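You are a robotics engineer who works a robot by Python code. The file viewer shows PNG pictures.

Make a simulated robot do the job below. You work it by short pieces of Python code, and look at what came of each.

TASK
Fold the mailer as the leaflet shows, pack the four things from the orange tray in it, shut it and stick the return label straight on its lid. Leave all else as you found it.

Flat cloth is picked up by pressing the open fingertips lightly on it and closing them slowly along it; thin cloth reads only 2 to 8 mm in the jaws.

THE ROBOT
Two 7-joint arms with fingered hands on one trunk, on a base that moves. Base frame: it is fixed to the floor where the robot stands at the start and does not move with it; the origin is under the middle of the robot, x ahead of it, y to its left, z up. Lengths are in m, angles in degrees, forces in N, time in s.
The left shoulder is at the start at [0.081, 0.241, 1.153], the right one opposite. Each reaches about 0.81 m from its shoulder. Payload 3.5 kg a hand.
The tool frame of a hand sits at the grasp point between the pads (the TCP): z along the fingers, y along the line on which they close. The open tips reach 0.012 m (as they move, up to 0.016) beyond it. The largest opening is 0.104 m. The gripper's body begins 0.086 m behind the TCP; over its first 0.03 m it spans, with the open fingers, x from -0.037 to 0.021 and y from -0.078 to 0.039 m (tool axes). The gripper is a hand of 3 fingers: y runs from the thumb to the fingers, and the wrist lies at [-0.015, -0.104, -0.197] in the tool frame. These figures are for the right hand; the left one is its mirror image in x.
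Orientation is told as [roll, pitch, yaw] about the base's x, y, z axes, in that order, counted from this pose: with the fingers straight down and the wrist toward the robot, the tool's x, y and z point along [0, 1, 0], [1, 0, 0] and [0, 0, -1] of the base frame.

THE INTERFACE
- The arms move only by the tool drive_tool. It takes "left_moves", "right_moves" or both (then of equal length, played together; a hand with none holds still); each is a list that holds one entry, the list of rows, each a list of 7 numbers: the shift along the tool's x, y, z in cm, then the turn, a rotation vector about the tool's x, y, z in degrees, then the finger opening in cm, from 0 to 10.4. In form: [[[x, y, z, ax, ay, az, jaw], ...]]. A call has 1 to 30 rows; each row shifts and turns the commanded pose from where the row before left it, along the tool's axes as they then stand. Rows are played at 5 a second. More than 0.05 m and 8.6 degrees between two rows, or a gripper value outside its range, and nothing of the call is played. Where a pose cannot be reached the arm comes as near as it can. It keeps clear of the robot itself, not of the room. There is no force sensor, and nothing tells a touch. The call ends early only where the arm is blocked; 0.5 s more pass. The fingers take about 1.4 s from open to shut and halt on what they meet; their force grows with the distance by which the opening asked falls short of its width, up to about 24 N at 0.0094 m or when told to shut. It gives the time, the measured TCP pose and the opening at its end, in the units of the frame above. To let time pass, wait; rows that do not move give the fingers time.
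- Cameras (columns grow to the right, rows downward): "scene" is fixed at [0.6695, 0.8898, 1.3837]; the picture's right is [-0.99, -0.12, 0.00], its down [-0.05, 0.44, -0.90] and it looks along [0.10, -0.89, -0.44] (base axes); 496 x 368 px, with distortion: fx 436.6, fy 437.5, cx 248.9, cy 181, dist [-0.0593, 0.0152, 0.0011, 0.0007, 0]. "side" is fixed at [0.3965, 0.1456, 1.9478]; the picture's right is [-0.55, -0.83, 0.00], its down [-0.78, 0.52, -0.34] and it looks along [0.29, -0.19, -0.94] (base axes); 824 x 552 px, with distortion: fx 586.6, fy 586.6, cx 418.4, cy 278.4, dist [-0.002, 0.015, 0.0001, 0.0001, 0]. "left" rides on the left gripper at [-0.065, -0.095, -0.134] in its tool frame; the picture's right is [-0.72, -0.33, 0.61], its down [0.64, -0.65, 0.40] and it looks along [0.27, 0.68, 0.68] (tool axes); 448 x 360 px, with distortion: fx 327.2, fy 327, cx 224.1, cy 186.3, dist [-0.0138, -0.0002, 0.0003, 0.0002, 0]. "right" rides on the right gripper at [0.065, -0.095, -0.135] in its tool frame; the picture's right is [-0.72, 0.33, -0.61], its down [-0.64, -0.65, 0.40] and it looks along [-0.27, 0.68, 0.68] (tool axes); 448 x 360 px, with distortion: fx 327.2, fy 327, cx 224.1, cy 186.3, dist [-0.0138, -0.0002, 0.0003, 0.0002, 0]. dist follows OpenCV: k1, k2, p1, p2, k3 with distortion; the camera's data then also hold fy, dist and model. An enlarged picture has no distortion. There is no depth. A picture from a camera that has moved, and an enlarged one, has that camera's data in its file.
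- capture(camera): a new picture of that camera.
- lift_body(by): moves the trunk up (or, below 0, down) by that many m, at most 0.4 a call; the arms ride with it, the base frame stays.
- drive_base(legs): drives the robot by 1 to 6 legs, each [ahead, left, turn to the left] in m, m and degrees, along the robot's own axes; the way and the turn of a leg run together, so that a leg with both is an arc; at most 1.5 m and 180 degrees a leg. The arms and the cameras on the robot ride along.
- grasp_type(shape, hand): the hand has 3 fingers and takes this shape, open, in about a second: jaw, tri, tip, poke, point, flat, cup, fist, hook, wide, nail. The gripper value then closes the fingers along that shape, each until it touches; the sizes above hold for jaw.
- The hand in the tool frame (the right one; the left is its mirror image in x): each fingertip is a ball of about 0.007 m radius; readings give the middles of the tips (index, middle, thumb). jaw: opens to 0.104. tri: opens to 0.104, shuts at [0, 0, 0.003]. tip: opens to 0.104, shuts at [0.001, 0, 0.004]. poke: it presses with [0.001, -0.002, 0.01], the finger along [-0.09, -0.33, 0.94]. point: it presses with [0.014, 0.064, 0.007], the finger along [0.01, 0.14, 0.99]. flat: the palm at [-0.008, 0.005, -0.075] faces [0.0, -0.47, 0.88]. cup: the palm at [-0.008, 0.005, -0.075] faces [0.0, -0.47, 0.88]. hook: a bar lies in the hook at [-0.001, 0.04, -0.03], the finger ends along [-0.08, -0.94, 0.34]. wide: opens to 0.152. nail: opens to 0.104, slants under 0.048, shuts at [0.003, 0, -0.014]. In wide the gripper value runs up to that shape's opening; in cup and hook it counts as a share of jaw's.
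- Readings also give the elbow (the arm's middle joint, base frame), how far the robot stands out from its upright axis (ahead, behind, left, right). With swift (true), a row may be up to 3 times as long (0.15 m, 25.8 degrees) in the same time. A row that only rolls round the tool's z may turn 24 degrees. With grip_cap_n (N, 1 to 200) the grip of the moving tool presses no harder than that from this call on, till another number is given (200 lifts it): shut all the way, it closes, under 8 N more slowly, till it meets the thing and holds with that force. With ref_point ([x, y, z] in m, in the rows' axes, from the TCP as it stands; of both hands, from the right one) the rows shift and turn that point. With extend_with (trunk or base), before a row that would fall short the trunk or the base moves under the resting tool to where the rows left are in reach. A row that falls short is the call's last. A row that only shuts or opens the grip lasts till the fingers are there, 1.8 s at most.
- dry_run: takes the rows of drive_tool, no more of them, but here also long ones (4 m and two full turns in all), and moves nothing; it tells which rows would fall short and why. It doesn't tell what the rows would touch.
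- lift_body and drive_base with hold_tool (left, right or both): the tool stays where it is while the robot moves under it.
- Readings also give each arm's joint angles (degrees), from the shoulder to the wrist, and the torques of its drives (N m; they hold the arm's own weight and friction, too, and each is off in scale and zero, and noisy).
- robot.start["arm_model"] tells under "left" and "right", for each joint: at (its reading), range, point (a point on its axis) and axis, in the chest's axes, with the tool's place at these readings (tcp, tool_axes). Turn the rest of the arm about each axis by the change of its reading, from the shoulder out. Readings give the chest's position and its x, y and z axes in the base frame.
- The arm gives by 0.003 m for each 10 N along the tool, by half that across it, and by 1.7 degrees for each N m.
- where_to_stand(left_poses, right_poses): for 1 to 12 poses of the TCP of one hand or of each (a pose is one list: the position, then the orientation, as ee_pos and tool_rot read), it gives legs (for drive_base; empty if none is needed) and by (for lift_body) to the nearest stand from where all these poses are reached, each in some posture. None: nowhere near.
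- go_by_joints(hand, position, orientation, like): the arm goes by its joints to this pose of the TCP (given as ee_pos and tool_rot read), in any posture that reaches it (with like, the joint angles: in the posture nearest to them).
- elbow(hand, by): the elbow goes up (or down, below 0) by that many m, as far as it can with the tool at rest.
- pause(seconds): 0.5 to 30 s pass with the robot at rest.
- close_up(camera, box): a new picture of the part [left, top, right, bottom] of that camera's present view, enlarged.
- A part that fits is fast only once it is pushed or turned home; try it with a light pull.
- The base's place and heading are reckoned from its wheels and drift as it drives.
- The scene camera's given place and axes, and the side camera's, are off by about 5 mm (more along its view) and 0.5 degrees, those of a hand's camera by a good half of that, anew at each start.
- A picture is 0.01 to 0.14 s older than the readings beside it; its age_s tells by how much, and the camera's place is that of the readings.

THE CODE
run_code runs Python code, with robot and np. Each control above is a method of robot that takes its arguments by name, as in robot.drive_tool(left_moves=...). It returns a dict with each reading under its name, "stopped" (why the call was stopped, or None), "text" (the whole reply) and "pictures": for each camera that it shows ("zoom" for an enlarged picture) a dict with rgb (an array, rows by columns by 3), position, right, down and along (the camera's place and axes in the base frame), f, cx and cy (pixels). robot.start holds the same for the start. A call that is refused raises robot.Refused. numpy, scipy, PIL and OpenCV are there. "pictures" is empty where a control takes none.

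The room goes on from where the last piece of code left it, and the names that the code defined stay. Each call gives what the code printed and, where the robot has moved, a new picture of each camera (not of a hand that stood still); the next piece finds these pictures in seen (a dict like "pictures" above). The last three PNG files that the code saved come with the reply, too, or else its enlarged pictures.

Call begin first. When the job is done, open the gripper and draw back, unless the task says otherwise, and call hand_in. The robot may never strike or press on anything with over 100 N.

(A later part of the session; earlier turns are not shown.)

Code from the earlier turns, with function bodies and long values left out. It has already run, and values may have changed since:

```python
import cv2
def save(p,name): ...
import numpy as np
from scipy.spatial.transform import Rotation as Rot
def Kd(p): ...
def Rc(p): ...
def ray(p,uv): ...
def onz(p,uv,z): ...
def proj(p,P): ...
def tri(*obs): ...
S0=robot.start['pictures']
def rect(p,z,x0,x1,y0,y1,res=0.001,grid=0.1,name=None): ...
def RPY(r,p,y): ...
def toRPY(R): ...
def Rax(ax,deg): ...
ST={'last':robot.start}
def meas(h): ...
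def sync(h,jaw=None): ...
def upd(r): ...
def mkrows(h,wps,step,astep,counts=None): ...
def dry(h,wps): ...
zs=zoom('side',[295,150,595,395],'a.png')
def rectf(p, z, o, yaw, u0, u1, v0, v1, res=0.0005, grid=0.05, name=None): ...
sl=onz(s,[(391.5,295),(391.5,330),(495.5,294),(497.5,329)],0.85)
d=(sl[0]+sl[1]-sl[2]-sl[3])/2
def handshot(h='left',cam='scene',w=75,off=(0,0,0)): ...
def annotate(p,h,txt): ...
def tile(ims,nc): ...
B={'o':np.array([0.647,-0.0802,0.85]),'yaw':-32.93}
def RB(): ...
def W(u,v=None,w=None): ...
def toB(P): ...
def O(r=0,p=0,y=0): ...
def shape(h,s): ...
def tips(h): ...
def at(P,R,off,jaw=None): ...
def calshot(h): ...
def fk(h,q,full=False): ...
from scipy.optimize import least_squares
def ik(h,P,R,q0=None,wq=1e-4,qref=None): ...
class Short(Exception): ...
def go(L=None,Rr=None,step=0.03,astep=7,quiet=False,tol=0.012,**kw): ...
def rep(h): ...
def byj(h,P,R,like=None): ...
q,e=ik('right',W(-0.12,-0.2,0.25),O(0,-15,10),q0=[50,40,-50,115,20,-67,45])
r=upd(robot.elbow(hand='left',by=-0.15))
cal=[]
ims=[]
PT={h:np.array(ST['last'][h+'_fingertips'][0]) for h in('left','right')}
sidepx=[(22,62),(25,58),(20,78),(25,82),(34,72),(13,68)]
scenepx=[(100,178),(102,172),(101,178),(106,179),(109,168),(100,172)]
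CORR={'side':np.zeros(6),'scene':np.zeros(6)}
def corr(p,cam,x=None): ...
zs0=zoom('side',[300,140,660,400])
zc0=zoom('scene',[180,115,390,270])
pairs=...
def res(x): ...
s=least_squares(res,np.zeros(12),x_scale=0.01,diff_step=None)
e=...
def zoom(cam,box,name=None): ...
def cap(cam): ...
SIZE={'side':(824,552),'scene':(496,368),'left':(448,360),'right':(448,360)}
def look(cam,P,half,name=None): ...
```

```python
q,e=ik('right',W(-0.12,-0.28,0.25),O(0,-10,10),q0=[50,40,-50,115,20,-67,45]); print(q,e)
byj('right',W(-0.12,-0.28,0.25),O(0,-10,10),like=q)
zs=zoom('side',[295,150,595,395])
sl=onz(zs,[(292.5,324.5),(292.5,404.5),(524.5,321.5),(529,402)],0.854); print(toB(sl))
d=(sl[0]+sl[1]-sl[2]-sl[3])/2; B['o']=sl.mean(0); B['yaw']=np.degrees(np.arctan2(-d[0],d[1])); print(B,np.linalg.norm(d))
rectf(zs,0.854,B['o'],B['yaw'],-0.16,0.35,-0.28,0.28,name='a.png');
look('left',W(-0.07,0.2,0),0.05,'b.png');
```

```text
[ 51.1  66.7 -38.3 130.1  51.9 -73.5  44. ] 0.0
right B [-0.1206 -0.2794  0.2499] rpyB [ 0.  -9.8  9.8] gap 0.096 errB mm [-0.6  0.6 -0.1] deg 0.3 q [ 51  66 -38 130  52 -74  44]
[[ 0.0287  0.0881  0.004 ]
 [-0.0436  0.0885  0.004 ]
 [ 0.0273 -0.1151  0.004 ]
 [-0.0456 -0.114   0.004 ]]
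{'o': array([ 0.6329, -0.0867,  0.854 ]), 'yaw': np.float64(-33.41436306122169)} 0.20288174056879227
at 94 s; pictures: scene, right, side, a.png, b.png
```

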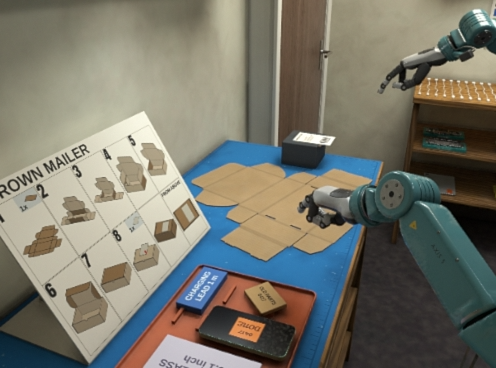

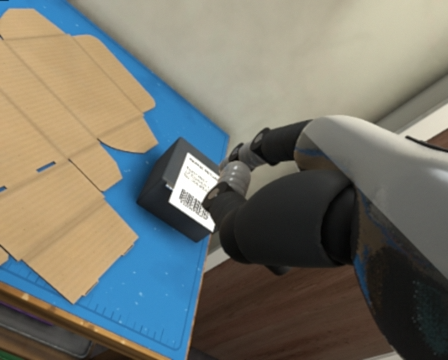

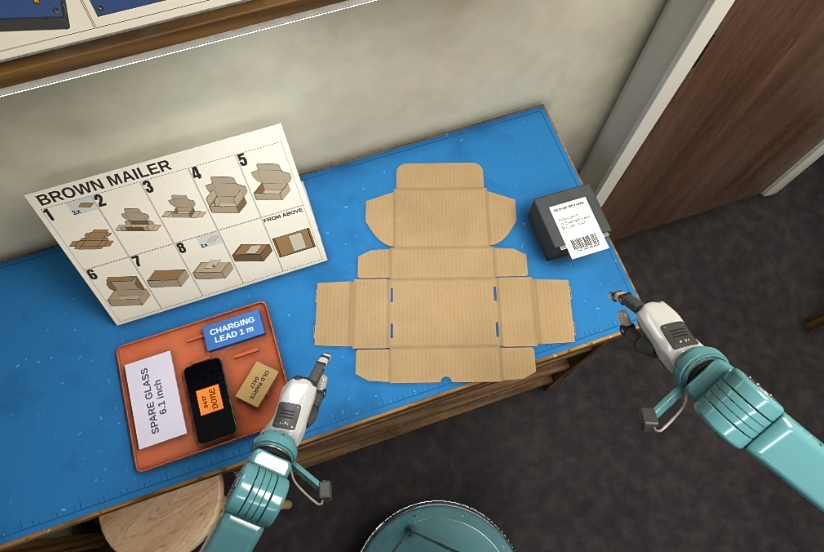

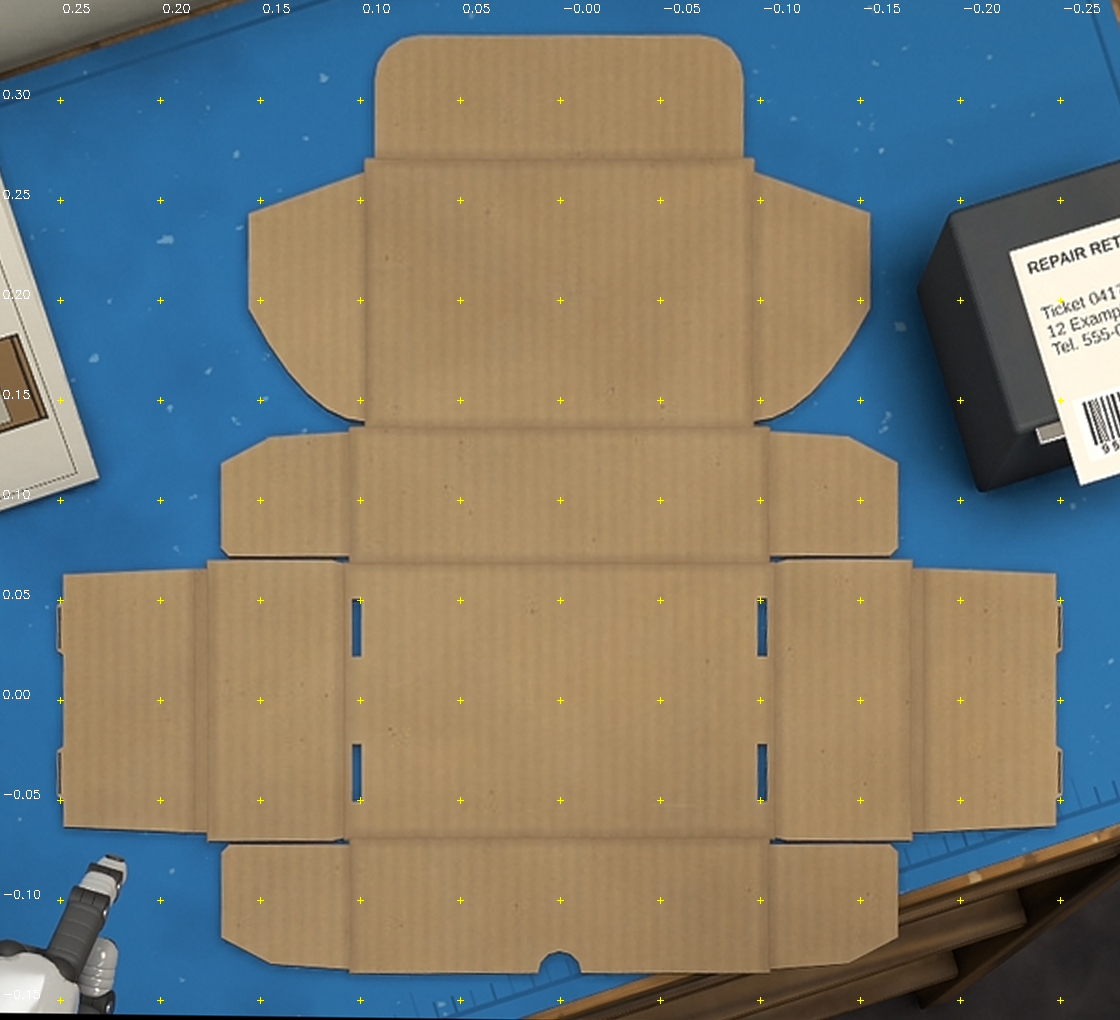

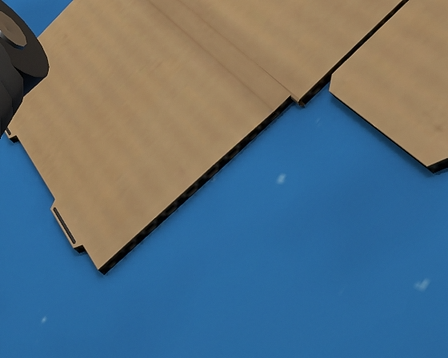

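```python
shape('left','poke'); print(ST['last']['left_fingertips'])
go(L=[(W(-0.08,0.15,0.12),O(0,0,-30)),(W(0.02,0.04,0.05),O(0,0,-45))])
def probe(h,P,R,ws):
    for w in ws:
        r=go(**{'L' if h=='left' else 'Rr':[(np.array(P)+[0,0,w],R)]},quiet=True); r=upd(robot.pause(seconds=0.5))
        print('%.4f'%w,'meas w %.4f'%toB(meas(h)[0])[2],'tips w',toB(tips(h))[:,2],r[h+'_fingertips'][0],r[h+'_joint torques'])
probe('left',W(0.02,0.04,0),O(0,0,-45),[0.025,0.018,0.015,0.013,0.011,0.009,0.007])
```

```text
[[-0.0011, 0.0036, 0.0034], [0.0089, -0.003, -0.0455], [-0.0134, 0.002, -0.0382]]
left B [0.0203 0.0421 0.0493] rpyB [  0.2   0.6 -44.8] gap 0.0 errB mm [ 0.3  2.1 -0.7] deg 0.7 q [ 53   5 -38  60  40 -63 -17]
0.0250 meas w 0.0251 tips w [0.0213 0.072  0.0662] [-0.0019, -0.0006, 0.0038] [14.66, -1.37, 2.87, 3.78, 0.09, 0.59, 0.1]
0.0180 meas w 0.0170 tips w [0.0132 0.0639 0.0581] [-0.0019, -0.0006, 0.0038] [14.7, -0.94, 2.76, 3.66, 0.07, 0.64, 0.11]
0.0150 meas w 0.0139 tips w [0.0101 0.0608 0.055 ] [-0.0019, -0.0006, 0.0038] [14.53, -1.32, 2.8, 3.61, 0.07, 0.63, 0.1]
0.0130 meas w 0.0121 tips w [0.0083 0.059  0.0532] [-0.0019, -0.0006, 0.0038] [14.15, -1.2, 2.72, 3.35, 0.06, 0.51, 0.08]
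0.0110 meas w 0.0120 tips w [0.0082 0.0589 0.0531] [-0.0019, -0.0006, 0.0038] [12.04, -0.11, 2.44, 2.48, -0.07, 0.23, 0.01]
0.0090 meas w 0.0121 tips w [0.0107 0.0589 0.0532] [-0.0025, -0.0003, 0.0014] [11.2, -0.32, 1.83, 1.84, -0.13, 0.0, 0.02]
0.0070 meas w 0.0073 tips w [0.0096 0.0542 0.0484] [-0.0042, -0.0102, -0.0023] [12.63, -0.35, 2.19, 2.49, -0.14, 0.15, 0.03]
at 106 s; pictures: scene, left, side
```

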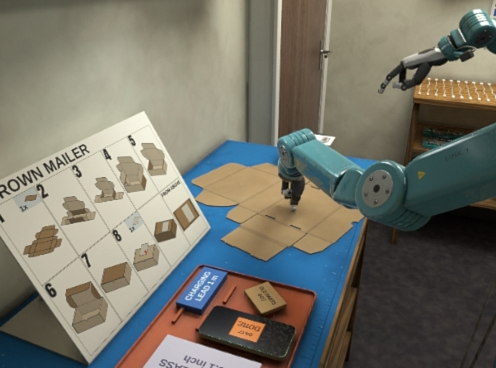

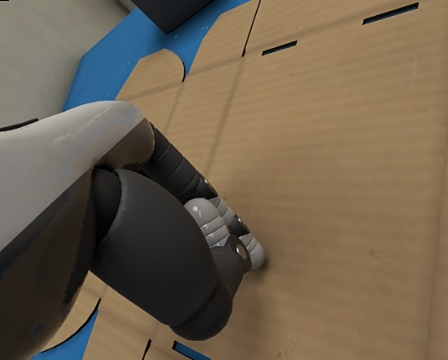

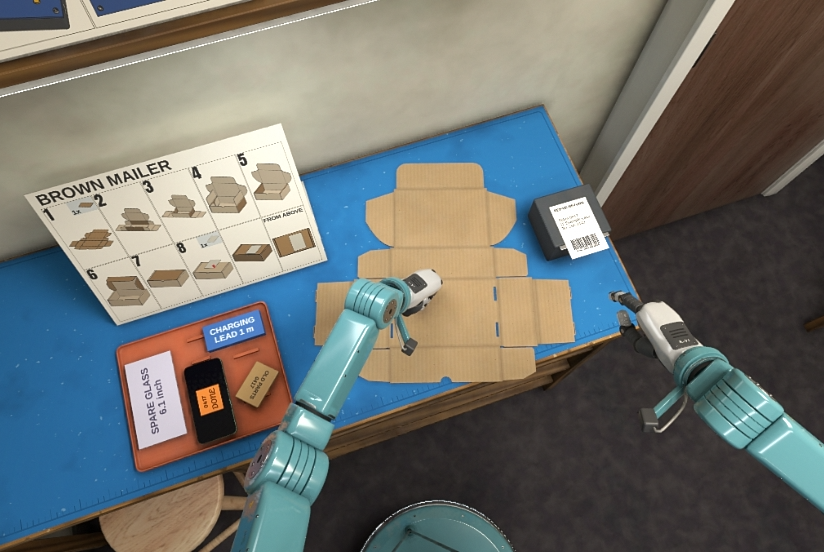

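```python
def force(h,tau0):
    r=ST['last']; P,R,pts,axs=fk(h,r[h+'_joint angles'],True)
    J=np.array([np.cross(a,P-p) for a,p in zip(axs,pts)])
    wgt=np.array([1/1.0,1/1.0,1/0.4,1/0.4,1/0.08,1/0.08,1/0.04])
    d=np.array(r[h+'_joint torques'])-tau0
    F=np.linalg.lstsq(J*wgt[:,None],-d*wgt,rcond=None)[0]
    return (F@RB()).round(1)
def tau(h): return np.array(ST['last'][h+'_joint torques'])
def mv(h,wps,**kw): return go(**{'L' if h=='left' else 'Rr':wps},**kw)
def probe(h,P,R,ws,fmax=12):
    t0=None
    for w in ws:
        mv(h,[(np.array(P)+[0,0,w],R)],quiet=True); r=upd(robot.pause(seconds=0.5))
        if t0 is None: t0=tau(h)
        F=force(h,t0)
        print('%.4f'%w,'meas w %.4f'%toB(meas(h)[0])[2],'tips w',toB(tips(h))[:,2],'gap',r[h+'_finger_gap'],'F',F)
        if F[2]>fmax: break
go(L=[(W(0.02,0.04,0.05),None)])
shape('left','jaw')
go(L=[(W(0.025,0.0,0.04),O(0,0,-70),8)])
probe('left',W(0.025,0.0,0),O(0,0,-70),[0.022,0.016,0.014,0.012,0.011,0.010,0.009,0.008])
```

```text
left B [0.0202 0.0438 0.0498] rpyB [  0.4   0.1 -44.6] gap 0.0 errB mm [ 0.2  3.8 -0.2] deg 0.6 q [ 52   5 -38  61  40 -63 -17]
left B [0.0265 0.0022 0.0401] rpyB [  0.    0.1 -69.6] gap 0.0874 errB mm [1.5 2.2 0.1] deg 0.4 q [ 69  -9 -34  19  60 -60 -62]
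NOTE ['left hand out of reach, approached as far as the arm can: row 1 (row 1: the arm is stretched; short by 0.01 m and 0.0 degrees)']
0.0220 meas w 0.0302 tips w [0.0262 0.0261 0.0274] gap 0.0806 F [0. 0. 0.]
0.0160 meas w 0.0236 tips w [0.0196 0.0195 0.0208] gap 0.0806 F [-0.2  0.   0.2]
0.0140 meas w 0.0236 tips w [0.0196 0.0195 0.0208] gap 0.0806 F [-0.1  0.   0.2]
0.0120 meas w 0.0221 tips w [0.0181 0.018  0.0193] gap 0.0806 F [-0.1  0.   0.3]
0.0110 meas w 0.0217 tips w [0.0177 0.0175 0.0189] gap 0.0806 F [-0.   0.2  0.5]
STOPPED None ['left']
left B [0.0225 0.003  0.022 ] rpyB [  0.1   0.2 -69.6] gap 0.0806 errB mm [-2.5  3.  12. ] deg 0.5 q [ 69 -10 -39  14  66 -56 -65]
Traceback (most recent call last):
  File "code19", line 22, in <module>
    probe('left',W(0.025,0.0,0),O(0,0,-70),[0.022,0.016,0.014,0.012,0.011,0.010,0.009,0.008])
    ~~~~~^^^^^^^^^^^^^^^^^^^^^^^^^^^^^^^^^^^^^^^^^^^^^^^^^^^^^^^^^^^^^^^^^^^^^^^^^^^^^^^^^^^^
  File "code19", line 14, in probe
    mv(h,[(np.array(P)+[0,0,w],R)],quiet=True); r=upd(robot.pause(seconds=0.5))
    ~~^^^^^^^^^^^^^^^^^^^^^^^^^^^^^^^^^^^^^^^^
  File "code19", line 10, in mv
    def mv(h,wps,**kw): return go(**{'L' if h=='left' else 'Rr':wps},**kw)
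                               ~~^^^^^^^^^^^^^^^^^^^^^^^^^^^^^^^^^^^^^^^^^
  File "code12", line 32, in go
    raise Short()
Short
at 117 s; pictures: scene, left, side
```

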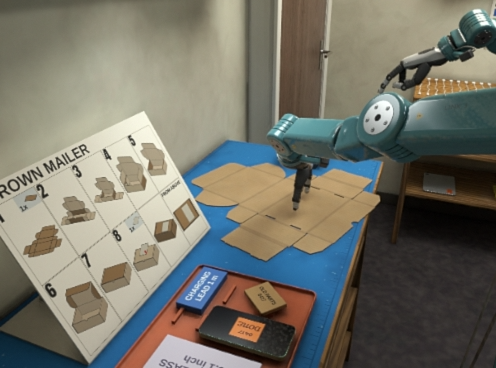

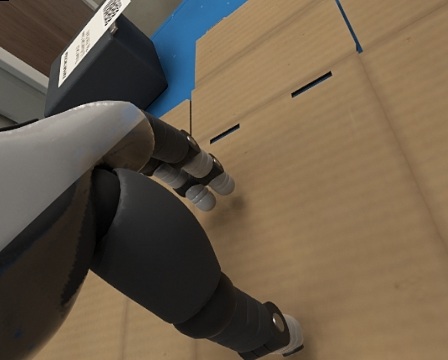

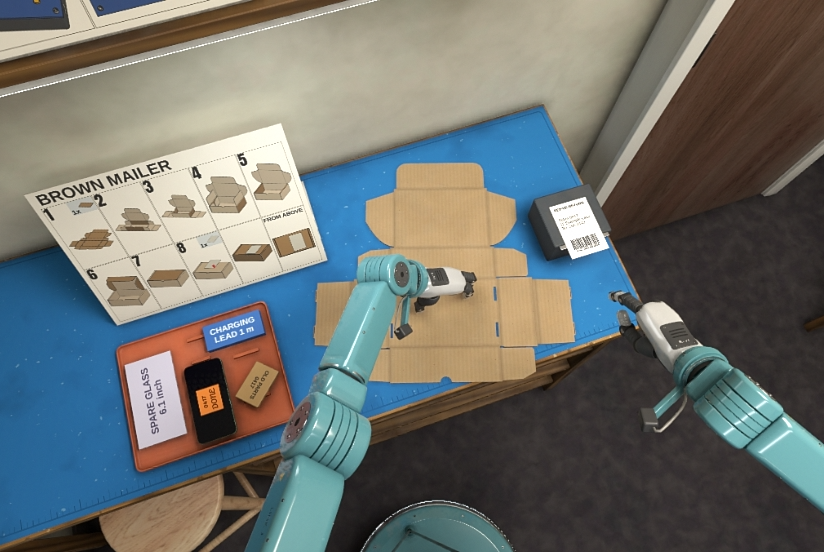

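```python
go(L=[(W(0.0,0.02,0.15),O(0,0,-55))])
r=upd(robot.lift_body(by=-0.08)); sync('left'); sync('right'); print(r['chest position'],r['chest axes']); rep('left'); rep('right')
go(L=[(W(0.025,0.0,0.04),O(0,0,-60),8)])
probe('left',W(0.025,0.0,0),O(0,0,-60),[0.022,0.016,0.014,0.012,0.011,0.010,0.009,0.008])
```

```text
left B [0.0001 0.0214 0.1498] rpyB [  0.   -0.2 -54.7] gap 0.0806 errB mm [ 0.1  1.4 -0.2] deg 0.4 q [ 64  12 -49  72  57 -72 -12]
[0.1913, 0.2077, 1.1914] [[0.8268, -0.5451, -0.1388], [0.5505, 0.8349, 0.0], [0.1159, -0.0764, 0.9903]]
left B [-0.0004  0.0191  0.0704] rpyB [  0.1  -0.1 -54.8] gap 0.0806 errB mm [0. 0. 0.] deg 0.0 q [ 62  10 -42  78  50 -78 -12]
right B [-0.1093 -0.2678  0.168 ] rpyB [ 0.  -9.9 10.5] gap 0.096 errB mm [0. 0. 0.] deg 0.0 q [ 44  64 -26 134  51 -79  42]
left B [0.0256 0.0015 0.0381] rpyB [ -0.2   0.1 -60. ] gap 0.0806 errB mm [ 0.6  1.5 -1.9] deg 0.2 q [ 65   4 -43  62  53 -71 -25]
0.0220 meas w 0.0224 tips w [0.0186 0.0184 0.0194] gap 0.0806 F [0. 0. 0.]
0.0160 meas w 0.0155 tips w [0.0117 0.0115 0.0125] gap 0.0806 F [-0.   0.   0.1]
0.0140 meas w 0.0136 tips w [0.0099 0.0097 0.0105] gap 0.0806 F [-0.1  0.1  0.3]
0.0120 meas w 0.0134 tips w [0.0098 0.0097 0.0101] gap 0.0802 F [0.1 0.3 3.2]
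0.0110 meas w 0.0136 tips w [0.0101 0.0096 0.0103] gap 0.0804 F [-0.7  0.6  4.2]
0.0100 meas w 0.0130 tips w [0.0095 0.0089 0.0097] gap 0.0805 F [-0.6  1.1  6.6]
0.0090 meas w 0.0131 tips w [0.0097 0.0091 0.0097] gap 0.0807 F [-0.8  1.1  8.5]
0.0080 meas w 0.0126 tips w [0.0094 0.0088 0.0088] gap 0.0812 F [-1.6  0.8 10.1]
at 130 s; pictures: scene, right, left, side
```

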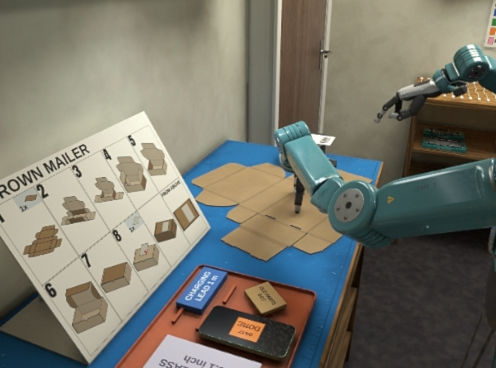

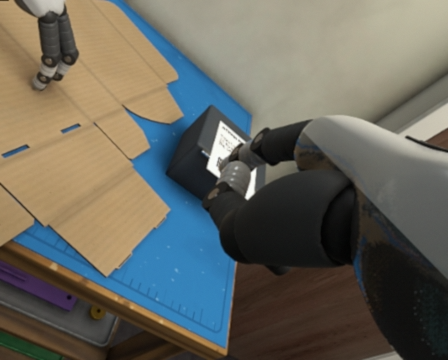

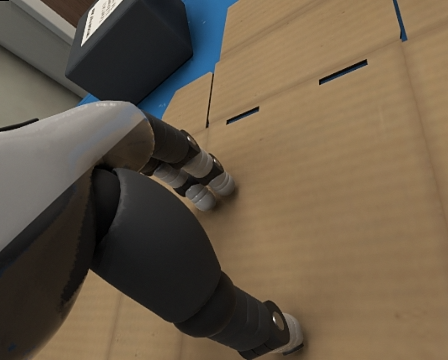

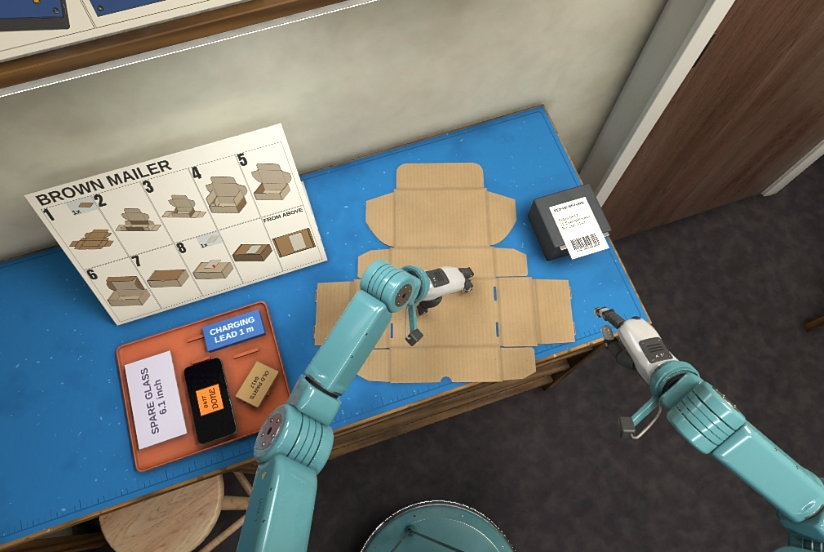

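```python
print(ST['last']['right_fingertips'])
PT['right']=np.array(ST['last']['right_fingertips'][0])
go(Rr=[at(W(-0.12,-0.16,0.12),O(0,-20,10),PT['right']),at(W(-0.17,-0.12,0.06),O(0,-30,10),PT['right'])])
p=cap('right')
rectf(p,0.854,B['o'],B['yaw'],-0.2,-0.03,-0.2,0.05,res=0.0003,grid=0.02,name='a.png')
z=look('side',W(-0.12,-0.08,0),0.1)
rectf(z,0.854,B['o'],B['yaw'],-0.2,-0.03,-0.2,0.05,res=0.0003,grid=0.02,name='b.png');
```

```text
[[0.0135, 0.0612, -0.0003], [-0.0105, -0.0069, -0.058], [0.0185, 0.0312, -0.0271]]
NOTE ['right hand out of reach, approached as far as the arm can: row 3 (row 3: joint 4 at its end (1 is at the shoulder); short by 0.022 m and 2.0 degrees)']
STOPPED None ['right']
right B [-0.1369 -0.2323  0.1347] rpyB [ -0.2 -14.3  10.3] gap 0.096 errB mm [ 82.8 -89.8 105.6] deg 15.7 q [ 36  62 -29 144  36 -78  51]
Traceback (most recent call last):
  File "code21", line 4, in <module>
    go(Rr=[at(W(-0.12,-0.16,0.12),O(0,-20,10),PT['right']),at(W(-0.17,-0.12,0.06),O(0,-30,10),PT['right'])])
    ~~^^^^^^^^^^^^^^^^^^^^^^^^^^^^^^^^^^^^^^^^^^^^^^^^^^^^^^^^^^^^^^^^^^^^^^^^^^^^^^^^^^^^^^^^^^^^^^^^^^^^^^
  File "code12", line 32, in go
    raise Short()
Short
at 132 s; pictures: scene, right, side
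```

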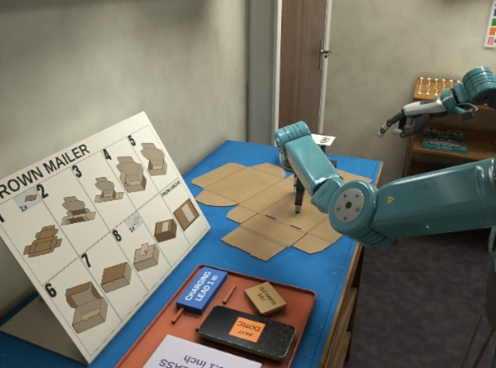

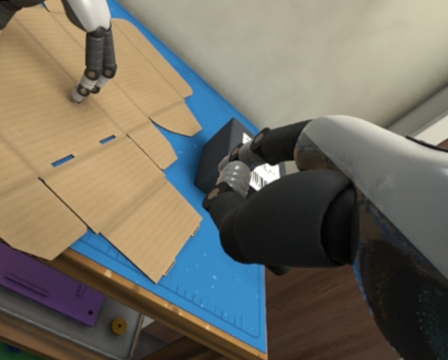

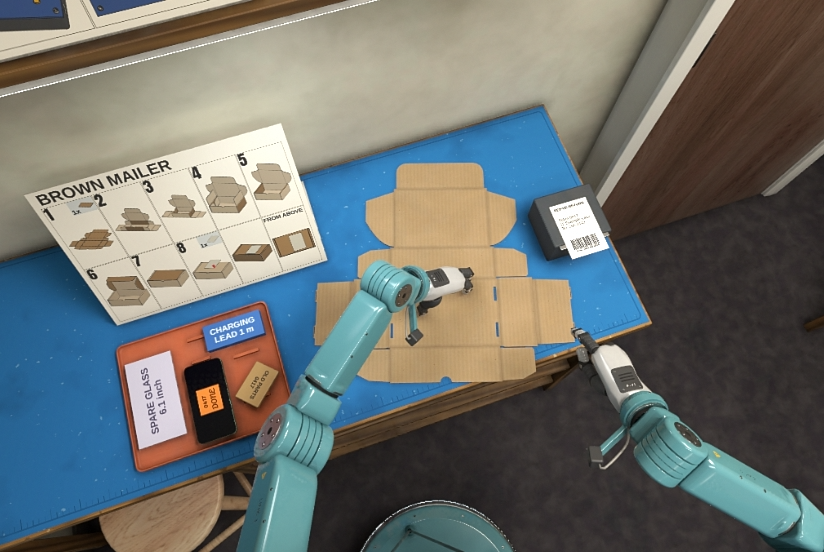

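```python
wp=[at(W(-0.06,-0.2,0.09),O(0,-15,20),PT['right']),at(W(-0.11,-0.14,0.06),O(0,-35,20),PT['right']),at(W(-0.15,-0.11,0.04),O(0,-45,15),PT['right'])]
t=dry('right',wp); print(t)
go(Rr=wp)
p=cap('right')
rectf(p,0.854,B['o'],B['yaw'],-0.2,-0.03,-0.2,0.05,res=0.0003,grid=0.02,name='a.png')
z=look('side',W(-0.12,-0.08,0),0.1)
rectf(z,0.854,B['o'],B['yaw'],-0.2,-0.03,-0.2,0.05,res=0.0003,grid=0.02,name='b.png');
```

```text
every row is in reach
right fingertips at the last pose, as now bent (base frame): [[0.449, -0.096, 0.896], [0.357, -0.09, 0.888], [0.412, -0.078, 0.893]]
right B [-0.1872 -0.1323 -0.0012] rpyB [  0.1 -45.   15. ] gap 0.096 errB mm [0.9 1.8 2.3] deg 0.1 q [-22  23 -23 130 -49 -20  57]
at 134 s; pictures: scene, right, left, side, a.png, b.png
```

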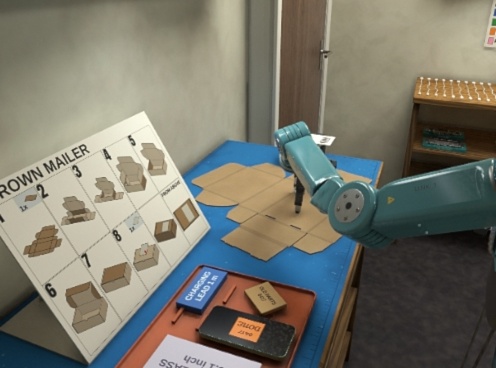

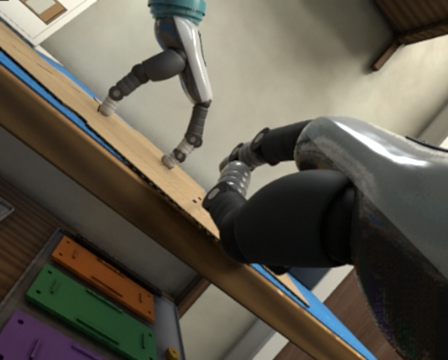

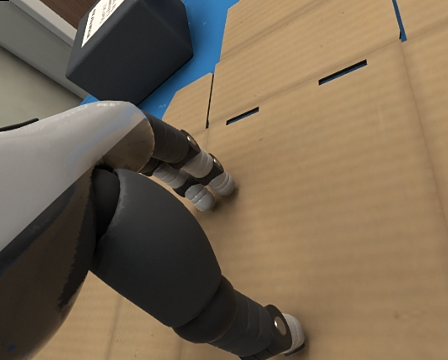

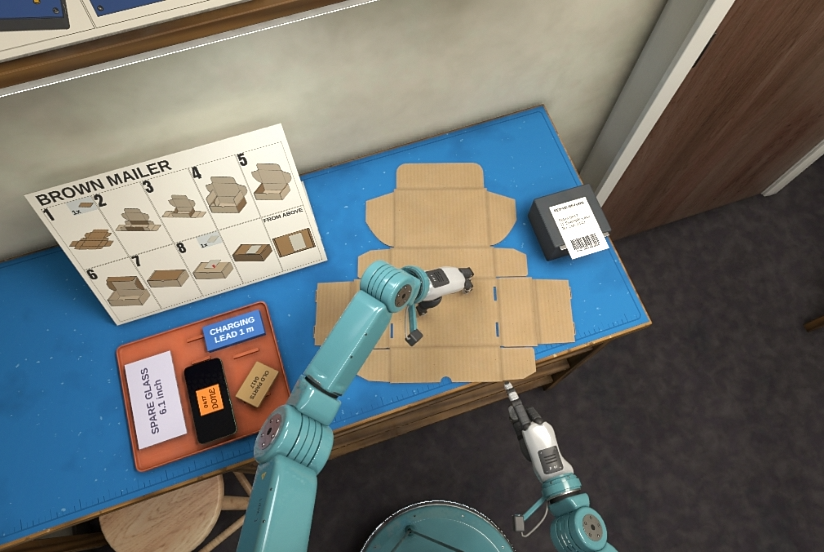

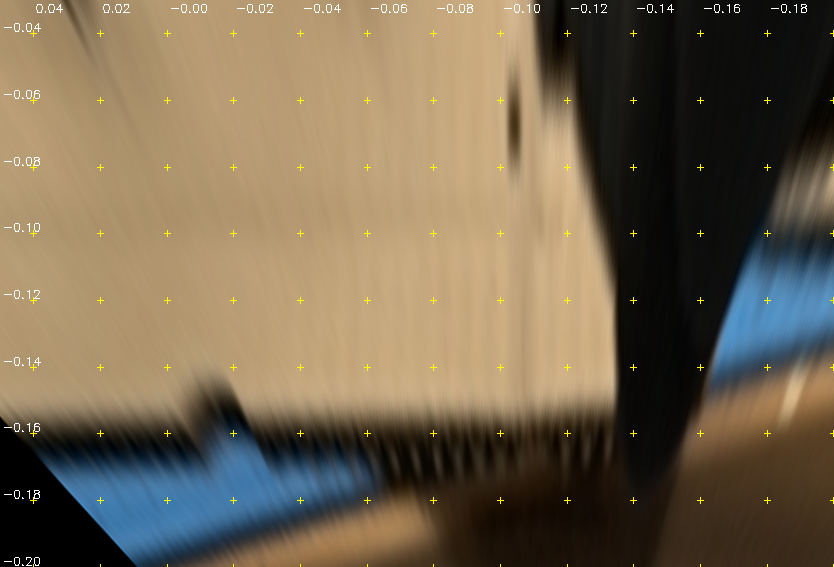

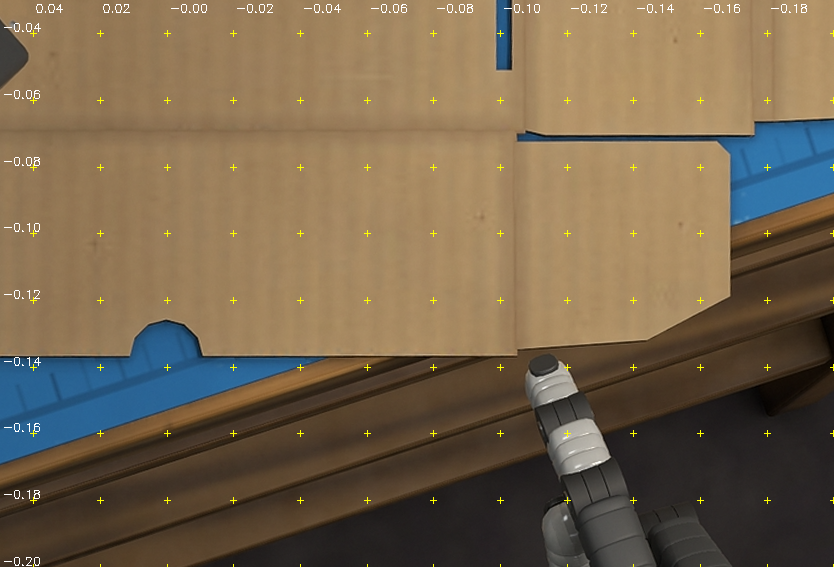

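```python
Rf=O(0,-45,15)
def fw(th,r,v,off=0.009):
    t=np.radians(th); return W(-0.069-r*np.cos(t)-off*np.sin(t),v,0.001+r*np.sin(t)-off*np.cos(t))
go(Rr=[at(W(-0.16,-0.11,0.0),Rf,PT['right']),at(W(-0.155,-0.108,-0.018),Rf,PT['right']),at(W(-0.134,-0.106,-0.016),Rf,PT['right'])],step=0.01)
print(toB(tips('right')))
go(Rr=[at(W(-0.133,-0.104,0.0),Rf,PT['right']),at(W(-0.130,-0.10,0.012),Rf,PT['right']),at(fw(30,0.056,-0.095),Rf,PT['right'])],step=0.005)
print(toB(tips('right')),ST['last']['right_fingertips'])
look('side',W(-0.05,-0.05,0),0.15,'a.png');
```

```text
right B [-0.171  -0.1285 -0.059 ] rpyB [  0.1 -44.9  15. ] gap 0.096 errB mm [1.1 1.7 0.5] deg 0.1 q [-21  12 -16 116 -57  -5  59]
[[-0.1328 -0.1043 -0.0156]
 [-0.2125 -0.1506 -0.0228]
 [-0.1729 -0.1099 -0.0178]]
right B [-0.1595 -0.1187 -0.0209] rpyB [  0.1 -44.9  15. ] gap 0.096 errB mm [0.6 0.5 1.4] deg 0.1 q [-15  21 -26 122 -51 -20  59]
[[-0.1214 -0.0944  0.0225]
 [-0.201  -0.1408  0.0153]
 [-0.1615 -0.1001  0.0203]] [[0.0135, 0.0612, -0.0003], [-0.0105, -0.0069, -0.058], [0.0185, 0.0312, -0.0271]]
at 139 s; pictures: scene, right, left, side, a.png
```

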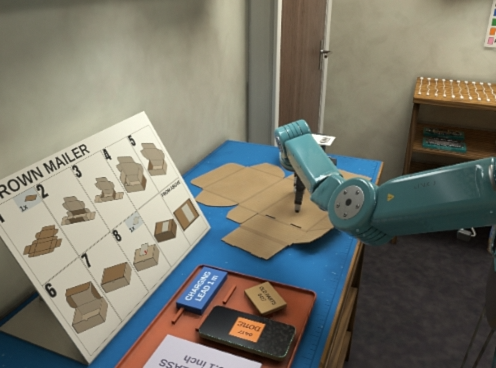

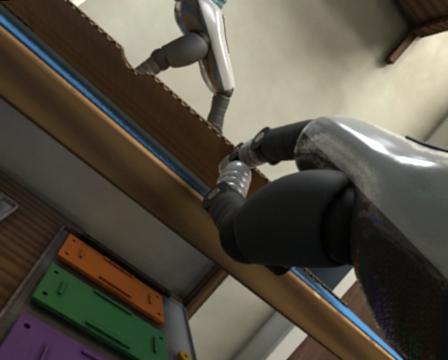

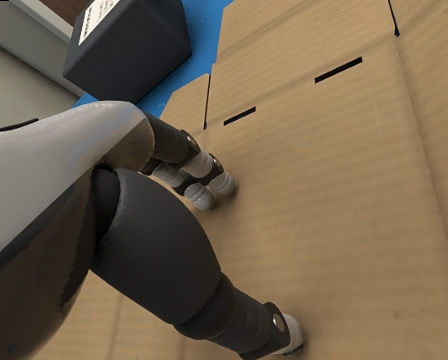

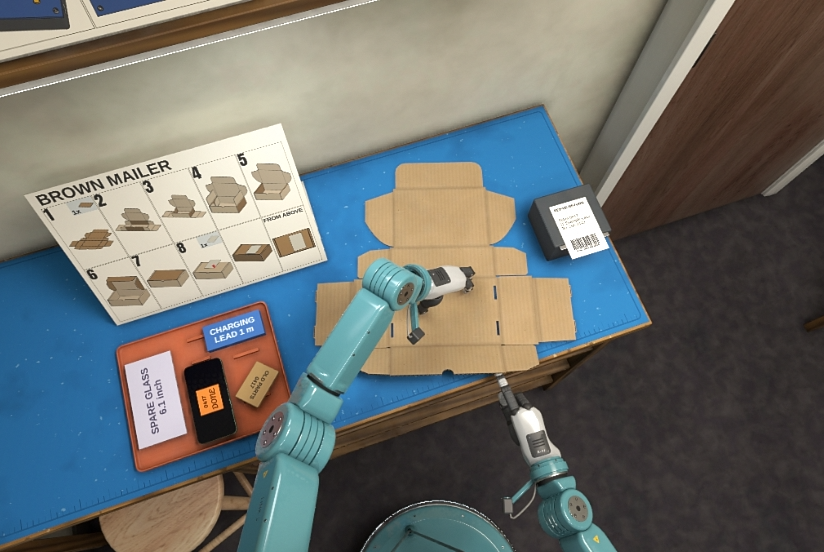

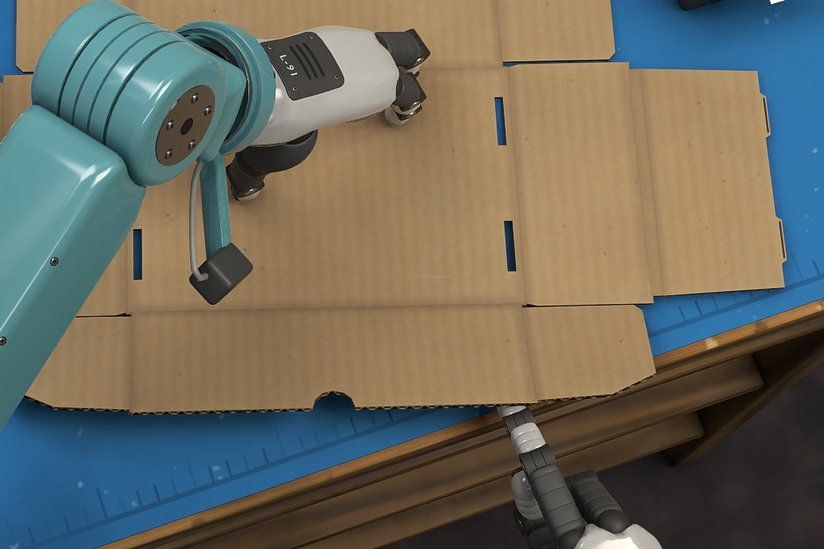

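```python
t0=tau('right')
wp=[at(fw(th,r,v),O(0,p,15),PT['right']) for th,r,v,p in [(45,0.056,-0.085,-42),(60,0.056,-0.07,-38),(75,0.055,-0.06,-35),(90,0.055,-0.05,-33)]]
go(Rr=wp,step=0.008)
print(toB(tips('right')),ST['last']['right_fingertips']); rep('left')
a=look('side',W(-0.03,-0.0,0),0.15,'a.png');
look('right',W(-0.07,-0.0,0.03),0.1,'c.png');
wp=[at(fw(th,r,v),O(0,p,15),PT['right']) for th,r,v,p in [(75,0.058,-0.05,-33),(60,0.06,-0.05,-33)]]+[at(W(-0.15,-0.05,0.055),O(0,-33,15),PT['right'])]
go(Rr=wp,step=0.008)
b=look('side',W(-0.03,-0.0,0),0.15,'b.png');
```

```text
right B [-0.1232 -0.0767  0.0242] rpyB [  0.1 -32.9  14.9] gap 0.0001 errB mm [ 0.7 -0.4  1.8] deg 0.1 q [  9  23 -40 129 -22 -55  41]
[[-0.0753 -0.0498  0.0606]
 [-0.1565 -0.0966  0.0691]
 [-0.1169 -0.0559  0.0639]] [[0.0137, 0.0645, -0.0016], [-0.0105, -0.0069, -0.058], [0.0185, 0.0312, -0.0271]]
left B [0.0274 0.001  0.0131] rpyB [  0.1  -0.2 -60. ] gap 0.078 errB mm [2.4 1.  5.1] deg 0.2 q [ 63   3 -43  59  53 -68 -28]
right B [-0.196  -0.0767  0.0223] rpyB [ -0.  -33.1  14.7] gap 0.096 errB mm [-0.1 -0.5  0.9] deg 0.3 q [ -5  24 -42 138 -33 -54  42]
at 145 s; pictures: scene, right, left, side, a.png, c.png, b.png
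```

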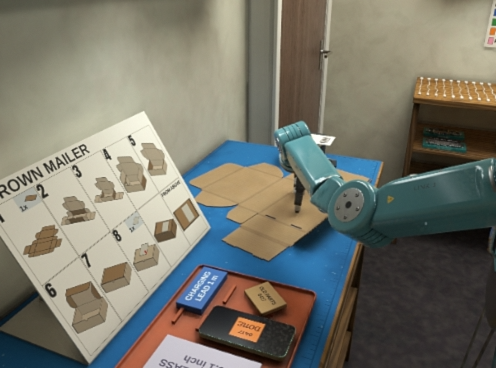

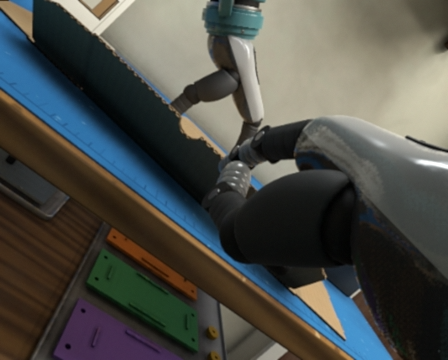

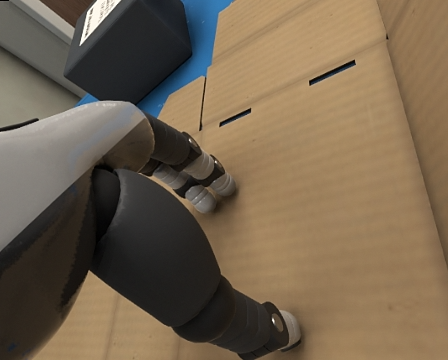

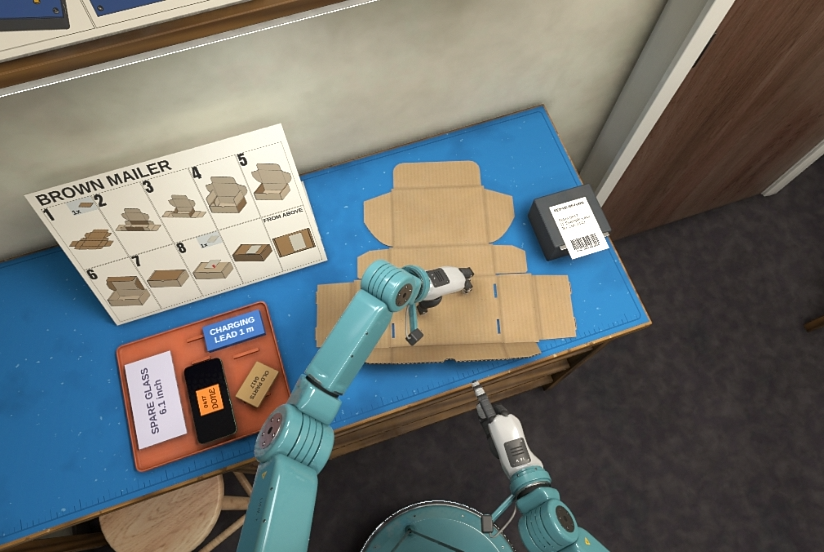

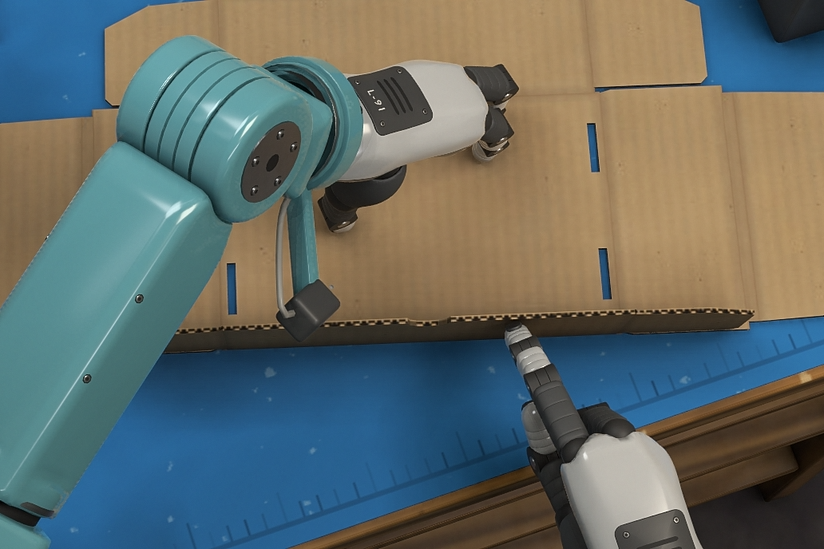

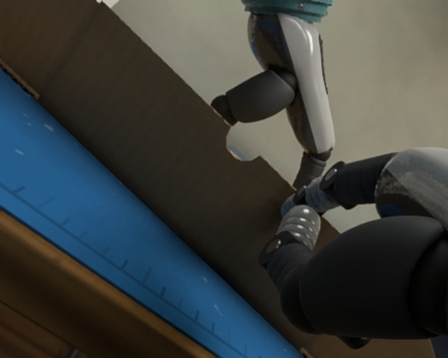

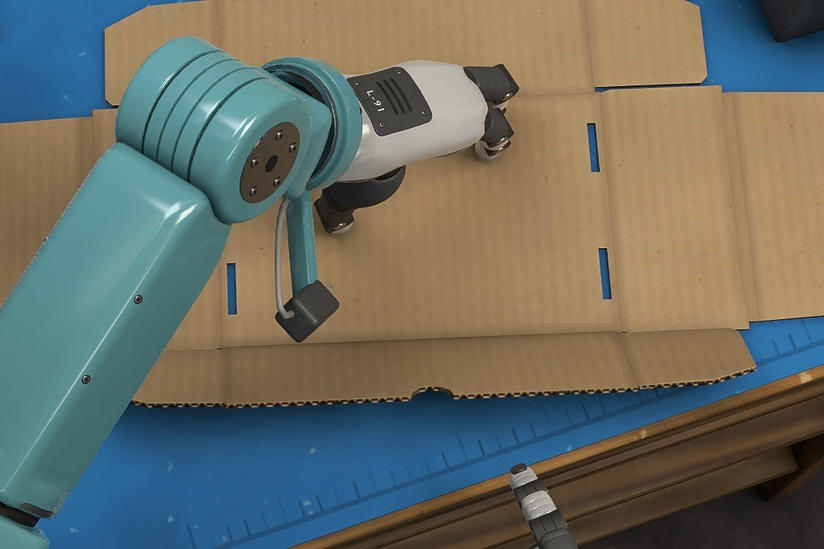

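```python
HW=0.001
PAN={ # name:(parent, hinge point(flat u,v), axis, polygon(flat))
'base':(None,None,None,[(-.069,-.1075),(-.069,.1075),(.069,.1075),(.069,-.1075)]),
'F':('base',(-.069,0),(0,1),[(-.069,-.105),(-.136,-.105),(-.136,-.01),(-.126,0),(-.136,.01),(-.136,.105),(-.069,.105)]),
'K':('base',(.069,0),(0,-1),[(.069,-.105),(.136,-.105),(.136,.105),(.069,.105)]),
'lid':('K',(.136,0),(0,-1),[(.136,-.097),(.271,-.097),(.271,.097),(.136,.097)]),
'T':('lid',(.271,0),(0,-1),[(.271,-.092),(.312,-.092),(.326,-.086),(.332,-.072),(.332,.072),(.326,.086),(.312,.092),(.271,.092)])}
for s,n in((1,'L'),(-1,'R')):
    m=lambda P:[(u,s*v) for u,v in P]
    PAN['EF'+n]=('F',(0,s*.105),(s,0),m([(-.072,.105),(-.072,.165),(-.076,.169),(-.118,.169),(-.131,.145),(-.134,.105)]))
    PAN['EK'+n]=('K',(0,s*.105),(s,0),m([(.072,.105),(.072,.165),(.076,.169),(.118,.169),(.131,.145),(.134,.105)]))
    PAN['S'+n]=('base',(0,s*.1075),(s,0),m([(-.07,.1075),(-.07,.176),(.07,.176),(.07,.1075)]))
    PAN['P'+n]=('S'+n,(0,s*.176),(s,0),m([(-.066,.176),(-.066,.182),(.066,.182),(.066,.176)]))
    PAN['I'+n]=('P'+n,(0,s*.182),(s,0),m([(-.066,.182),(-.063,.248),(-.048,.248),(-.047,.251),(-.025,.251),(-.024,.248),(.024,.248),(.025,.251),(.047,.251),(.048,.248),(.063,.248),(.066,.182)]))
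    PAN['W'+n]=('lid',(0,s*.097),(s,0),m([(.14,.097),(.142,.108),(.15,.121),(.168,.138),(.196,.155),(.243,.155),(.264,.097)]))
    for k,u0 in enumerate((.022,-.051)): PAN['slot%s%d'%(n,k)]=('base',(0,0),(1,0),m([(u0,.099),(u0,.104),(u0+.029,.104),(u0+.029,.099)]))
A={k:0. for k in PAN}
def Tpan(n,A):
    par,hp,ax,_=PAN[n]
    if par is None: return np.eye(3),np.zeros(3)
    R,t=Tpan(par,A); Ri=Rax([ax[0],ax[1],0],A[n]); p=np.array([hp[0],hp[1],HW])
    return R@Ri,R@(p-Ri@p)+t
def PB(n,u,v,off=0,A_=None):
    R,t=Tpan(n,A if A_ is None else {**A,**A_}); return R@np.array([u,v,HW+off])+t
def PW(n,u,v,off=0,A_=None): return W(PB(n,u,v,off,A_))
def overlay(p,name=None,scale=1,hands=True):
    im=p['rgb'].copy()
    if scale!=1: im=cv2.resize(im,None,fx=scale,fy=scale,interpolation=cv2.INTER_CUBIC)
    for n,(_,_,_,poly) in PAN.items():
        P=np.array([PW(n,u,v) for u,v in poly])
        if ((P-p['position'])@np.array(p['along'])).min()<0.02: continue
        uv=(proj(p,P)+0.5)*scale-0.5; cv2.polylines(im,[np.round(uv*16).astype(np.int32)],True,(0,255,0),1,cv2.LINE_AA,4)
    if hands:
        for h in('left','right'):
            for uv in proj(p,tips(h)): 
                if abs(uv).max()<5000: cv2.circle(im,(int(uv[0]*scale),int(uv[1]*scale)),2,(255,0,0),-1)
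    if name: save(im,name)
    return im
def fit(obs,free,pose=True):
    # obs: (pic,(px,py),panel,u,v)
    x0=np.r_[B['o'][:2]*1000,B['yaw'],[A[k] for k in free]]
    def put(x):
        if pose: B['o']=np.array([x[0]/1000,x[1]/1000,B['o'][2]]); B['yaw']=x[2]
        for k,a in zip(free,x[3:]): A[k]=a
    def f(x):
        put(x); r=[]
        for p,px,n,u,v in obs:
            o,d=ray(p,px); X=PW(n,u,v)-o; r+=list((X-d[0]*(X@d[0]))*1000)
        return np.r_[r,(x-x0)*0.003]
    s=least_squares(f,x0); put(s.x)
    print('B',B['o'],round(B['yaw'],2),{k:round(float(A[k]),1) for k in free},'res mm',np.linalg.norm(s.fun[:3*len(obs)].reshape(-1,3),axis=1).round(1))
A['F']=50
ob=[(b,(593,147),'base',.0365,-.1015),(b,(604,274),'base',-.0365,-.1015),(b,(231.5,289),'base',-.0365,.1015),(b,(721,86),'base',.07,-.176),(b,(749,329),'base',-.07,-.176),(b,(93,110),'base',.07,.176)]
fit(ob+[(b,(636,389),'F',-.136,-.105),(b,(218,407),'F',-.136,.105)],['F'])
overlay(b,'b.png')
fit([(a,(627,312),'F',-.136,-.105),(a,(218,329),'F',-.136,.105)],['F'],pose=False); A['F']=50
```

```text
B [ 0.6346 -0.089   0.854 ] -31.91 {'F': 50.5} res mm [0.4 0.3 0.9 0.6 0.8 1.  0.8 2.5]
B [ 0.6346 -0.089   0.854 ] -31.91 {'F': 84.8} res mm [4.  1.1]
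at 145 s; pictures: b.png
```

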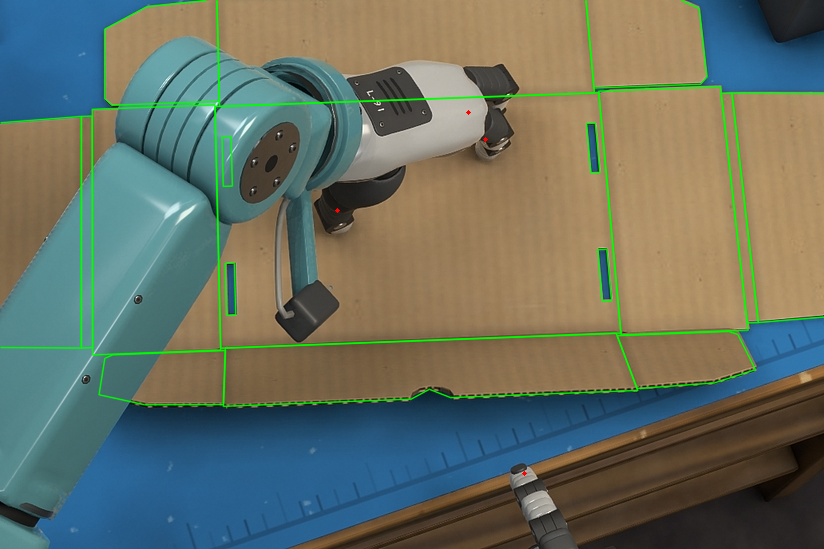

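```python
print(toB(tips('left')))
wp=[at(fw(th,r,v),O(0,p,15),PT['right']) for th,r,v,p in [(45,0.06,-0.04,-33),(60,0.056,-0.04,-33),(75,0.055,-0.04,-33),(90,0.055,-0.04,-33),(102,0.055,-0.04,-30),(114,0.055,-0.04,-26),(125,0.055,-0.04,-22)]]
go(Rr=wp,step=0.008)
print(toB(tips('right')),ST['last']['right_fingertips']); rep('left')
a=look('side',W(-0.03,-0.0,0),0.15,'a.png');
wp=[at(fw(th,r,v),O(0,p,15),PT['right']) for th,r,v,p in [(110,0.057,-0.04,-26),(90,0.058,-0.04,-30),(70,0.06,-0.04,-33)]]+[at(W(-0.13,-0.05,0.06),O(0,-33,15),PT['right'])]
go(Rr=wp,step=0.008)
b=look('side',W(-0.03,-0.0,0),0.15,'b.png');
```

```text
[[ 0.0411 -0.0417  0.0078]
 [ 0.0562 -0.033   0.0103]
 [ 0.0026  0.0419  0.0095]]
right B [-0.0966 -0.0667  0.0308] rpyB [  0.3 -22.   15. ] gap 0.096 errB mm [-0.6  1.   2.8] deg 0.3 q [ 22  20 -40 124  -4 -69  33]
[[-0.0461 -0.0397  0.055 ]
 [-0.121  -0.0844  0.0819]
 [-0.0833 -0.0441  0.0677]] [[0.013, 0.0608, -0.0015], [-0.0105, -0.0069, -0.058], [0.0185, 0.0312, -0.0271]]
left B [0.0248 0.0014 0.0126] rpyB [  0.2  -0.4 -61.5] gap 0.077 errB mm [2.5 1.  4.6] deg 0.4 q [ 63   3 -43  58  53 -67 -28]
right B [-0.1743 -0.0761  0.0287] rpyB [  0.4 -33.   14.8] gap 0.0001 errB mm [1.7 0.1 2.3] deg 0.3 q [  1  27 -41 137 -26 -55  42]
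at 152 s; pictures: scene, right, side, a.png, b.png
```

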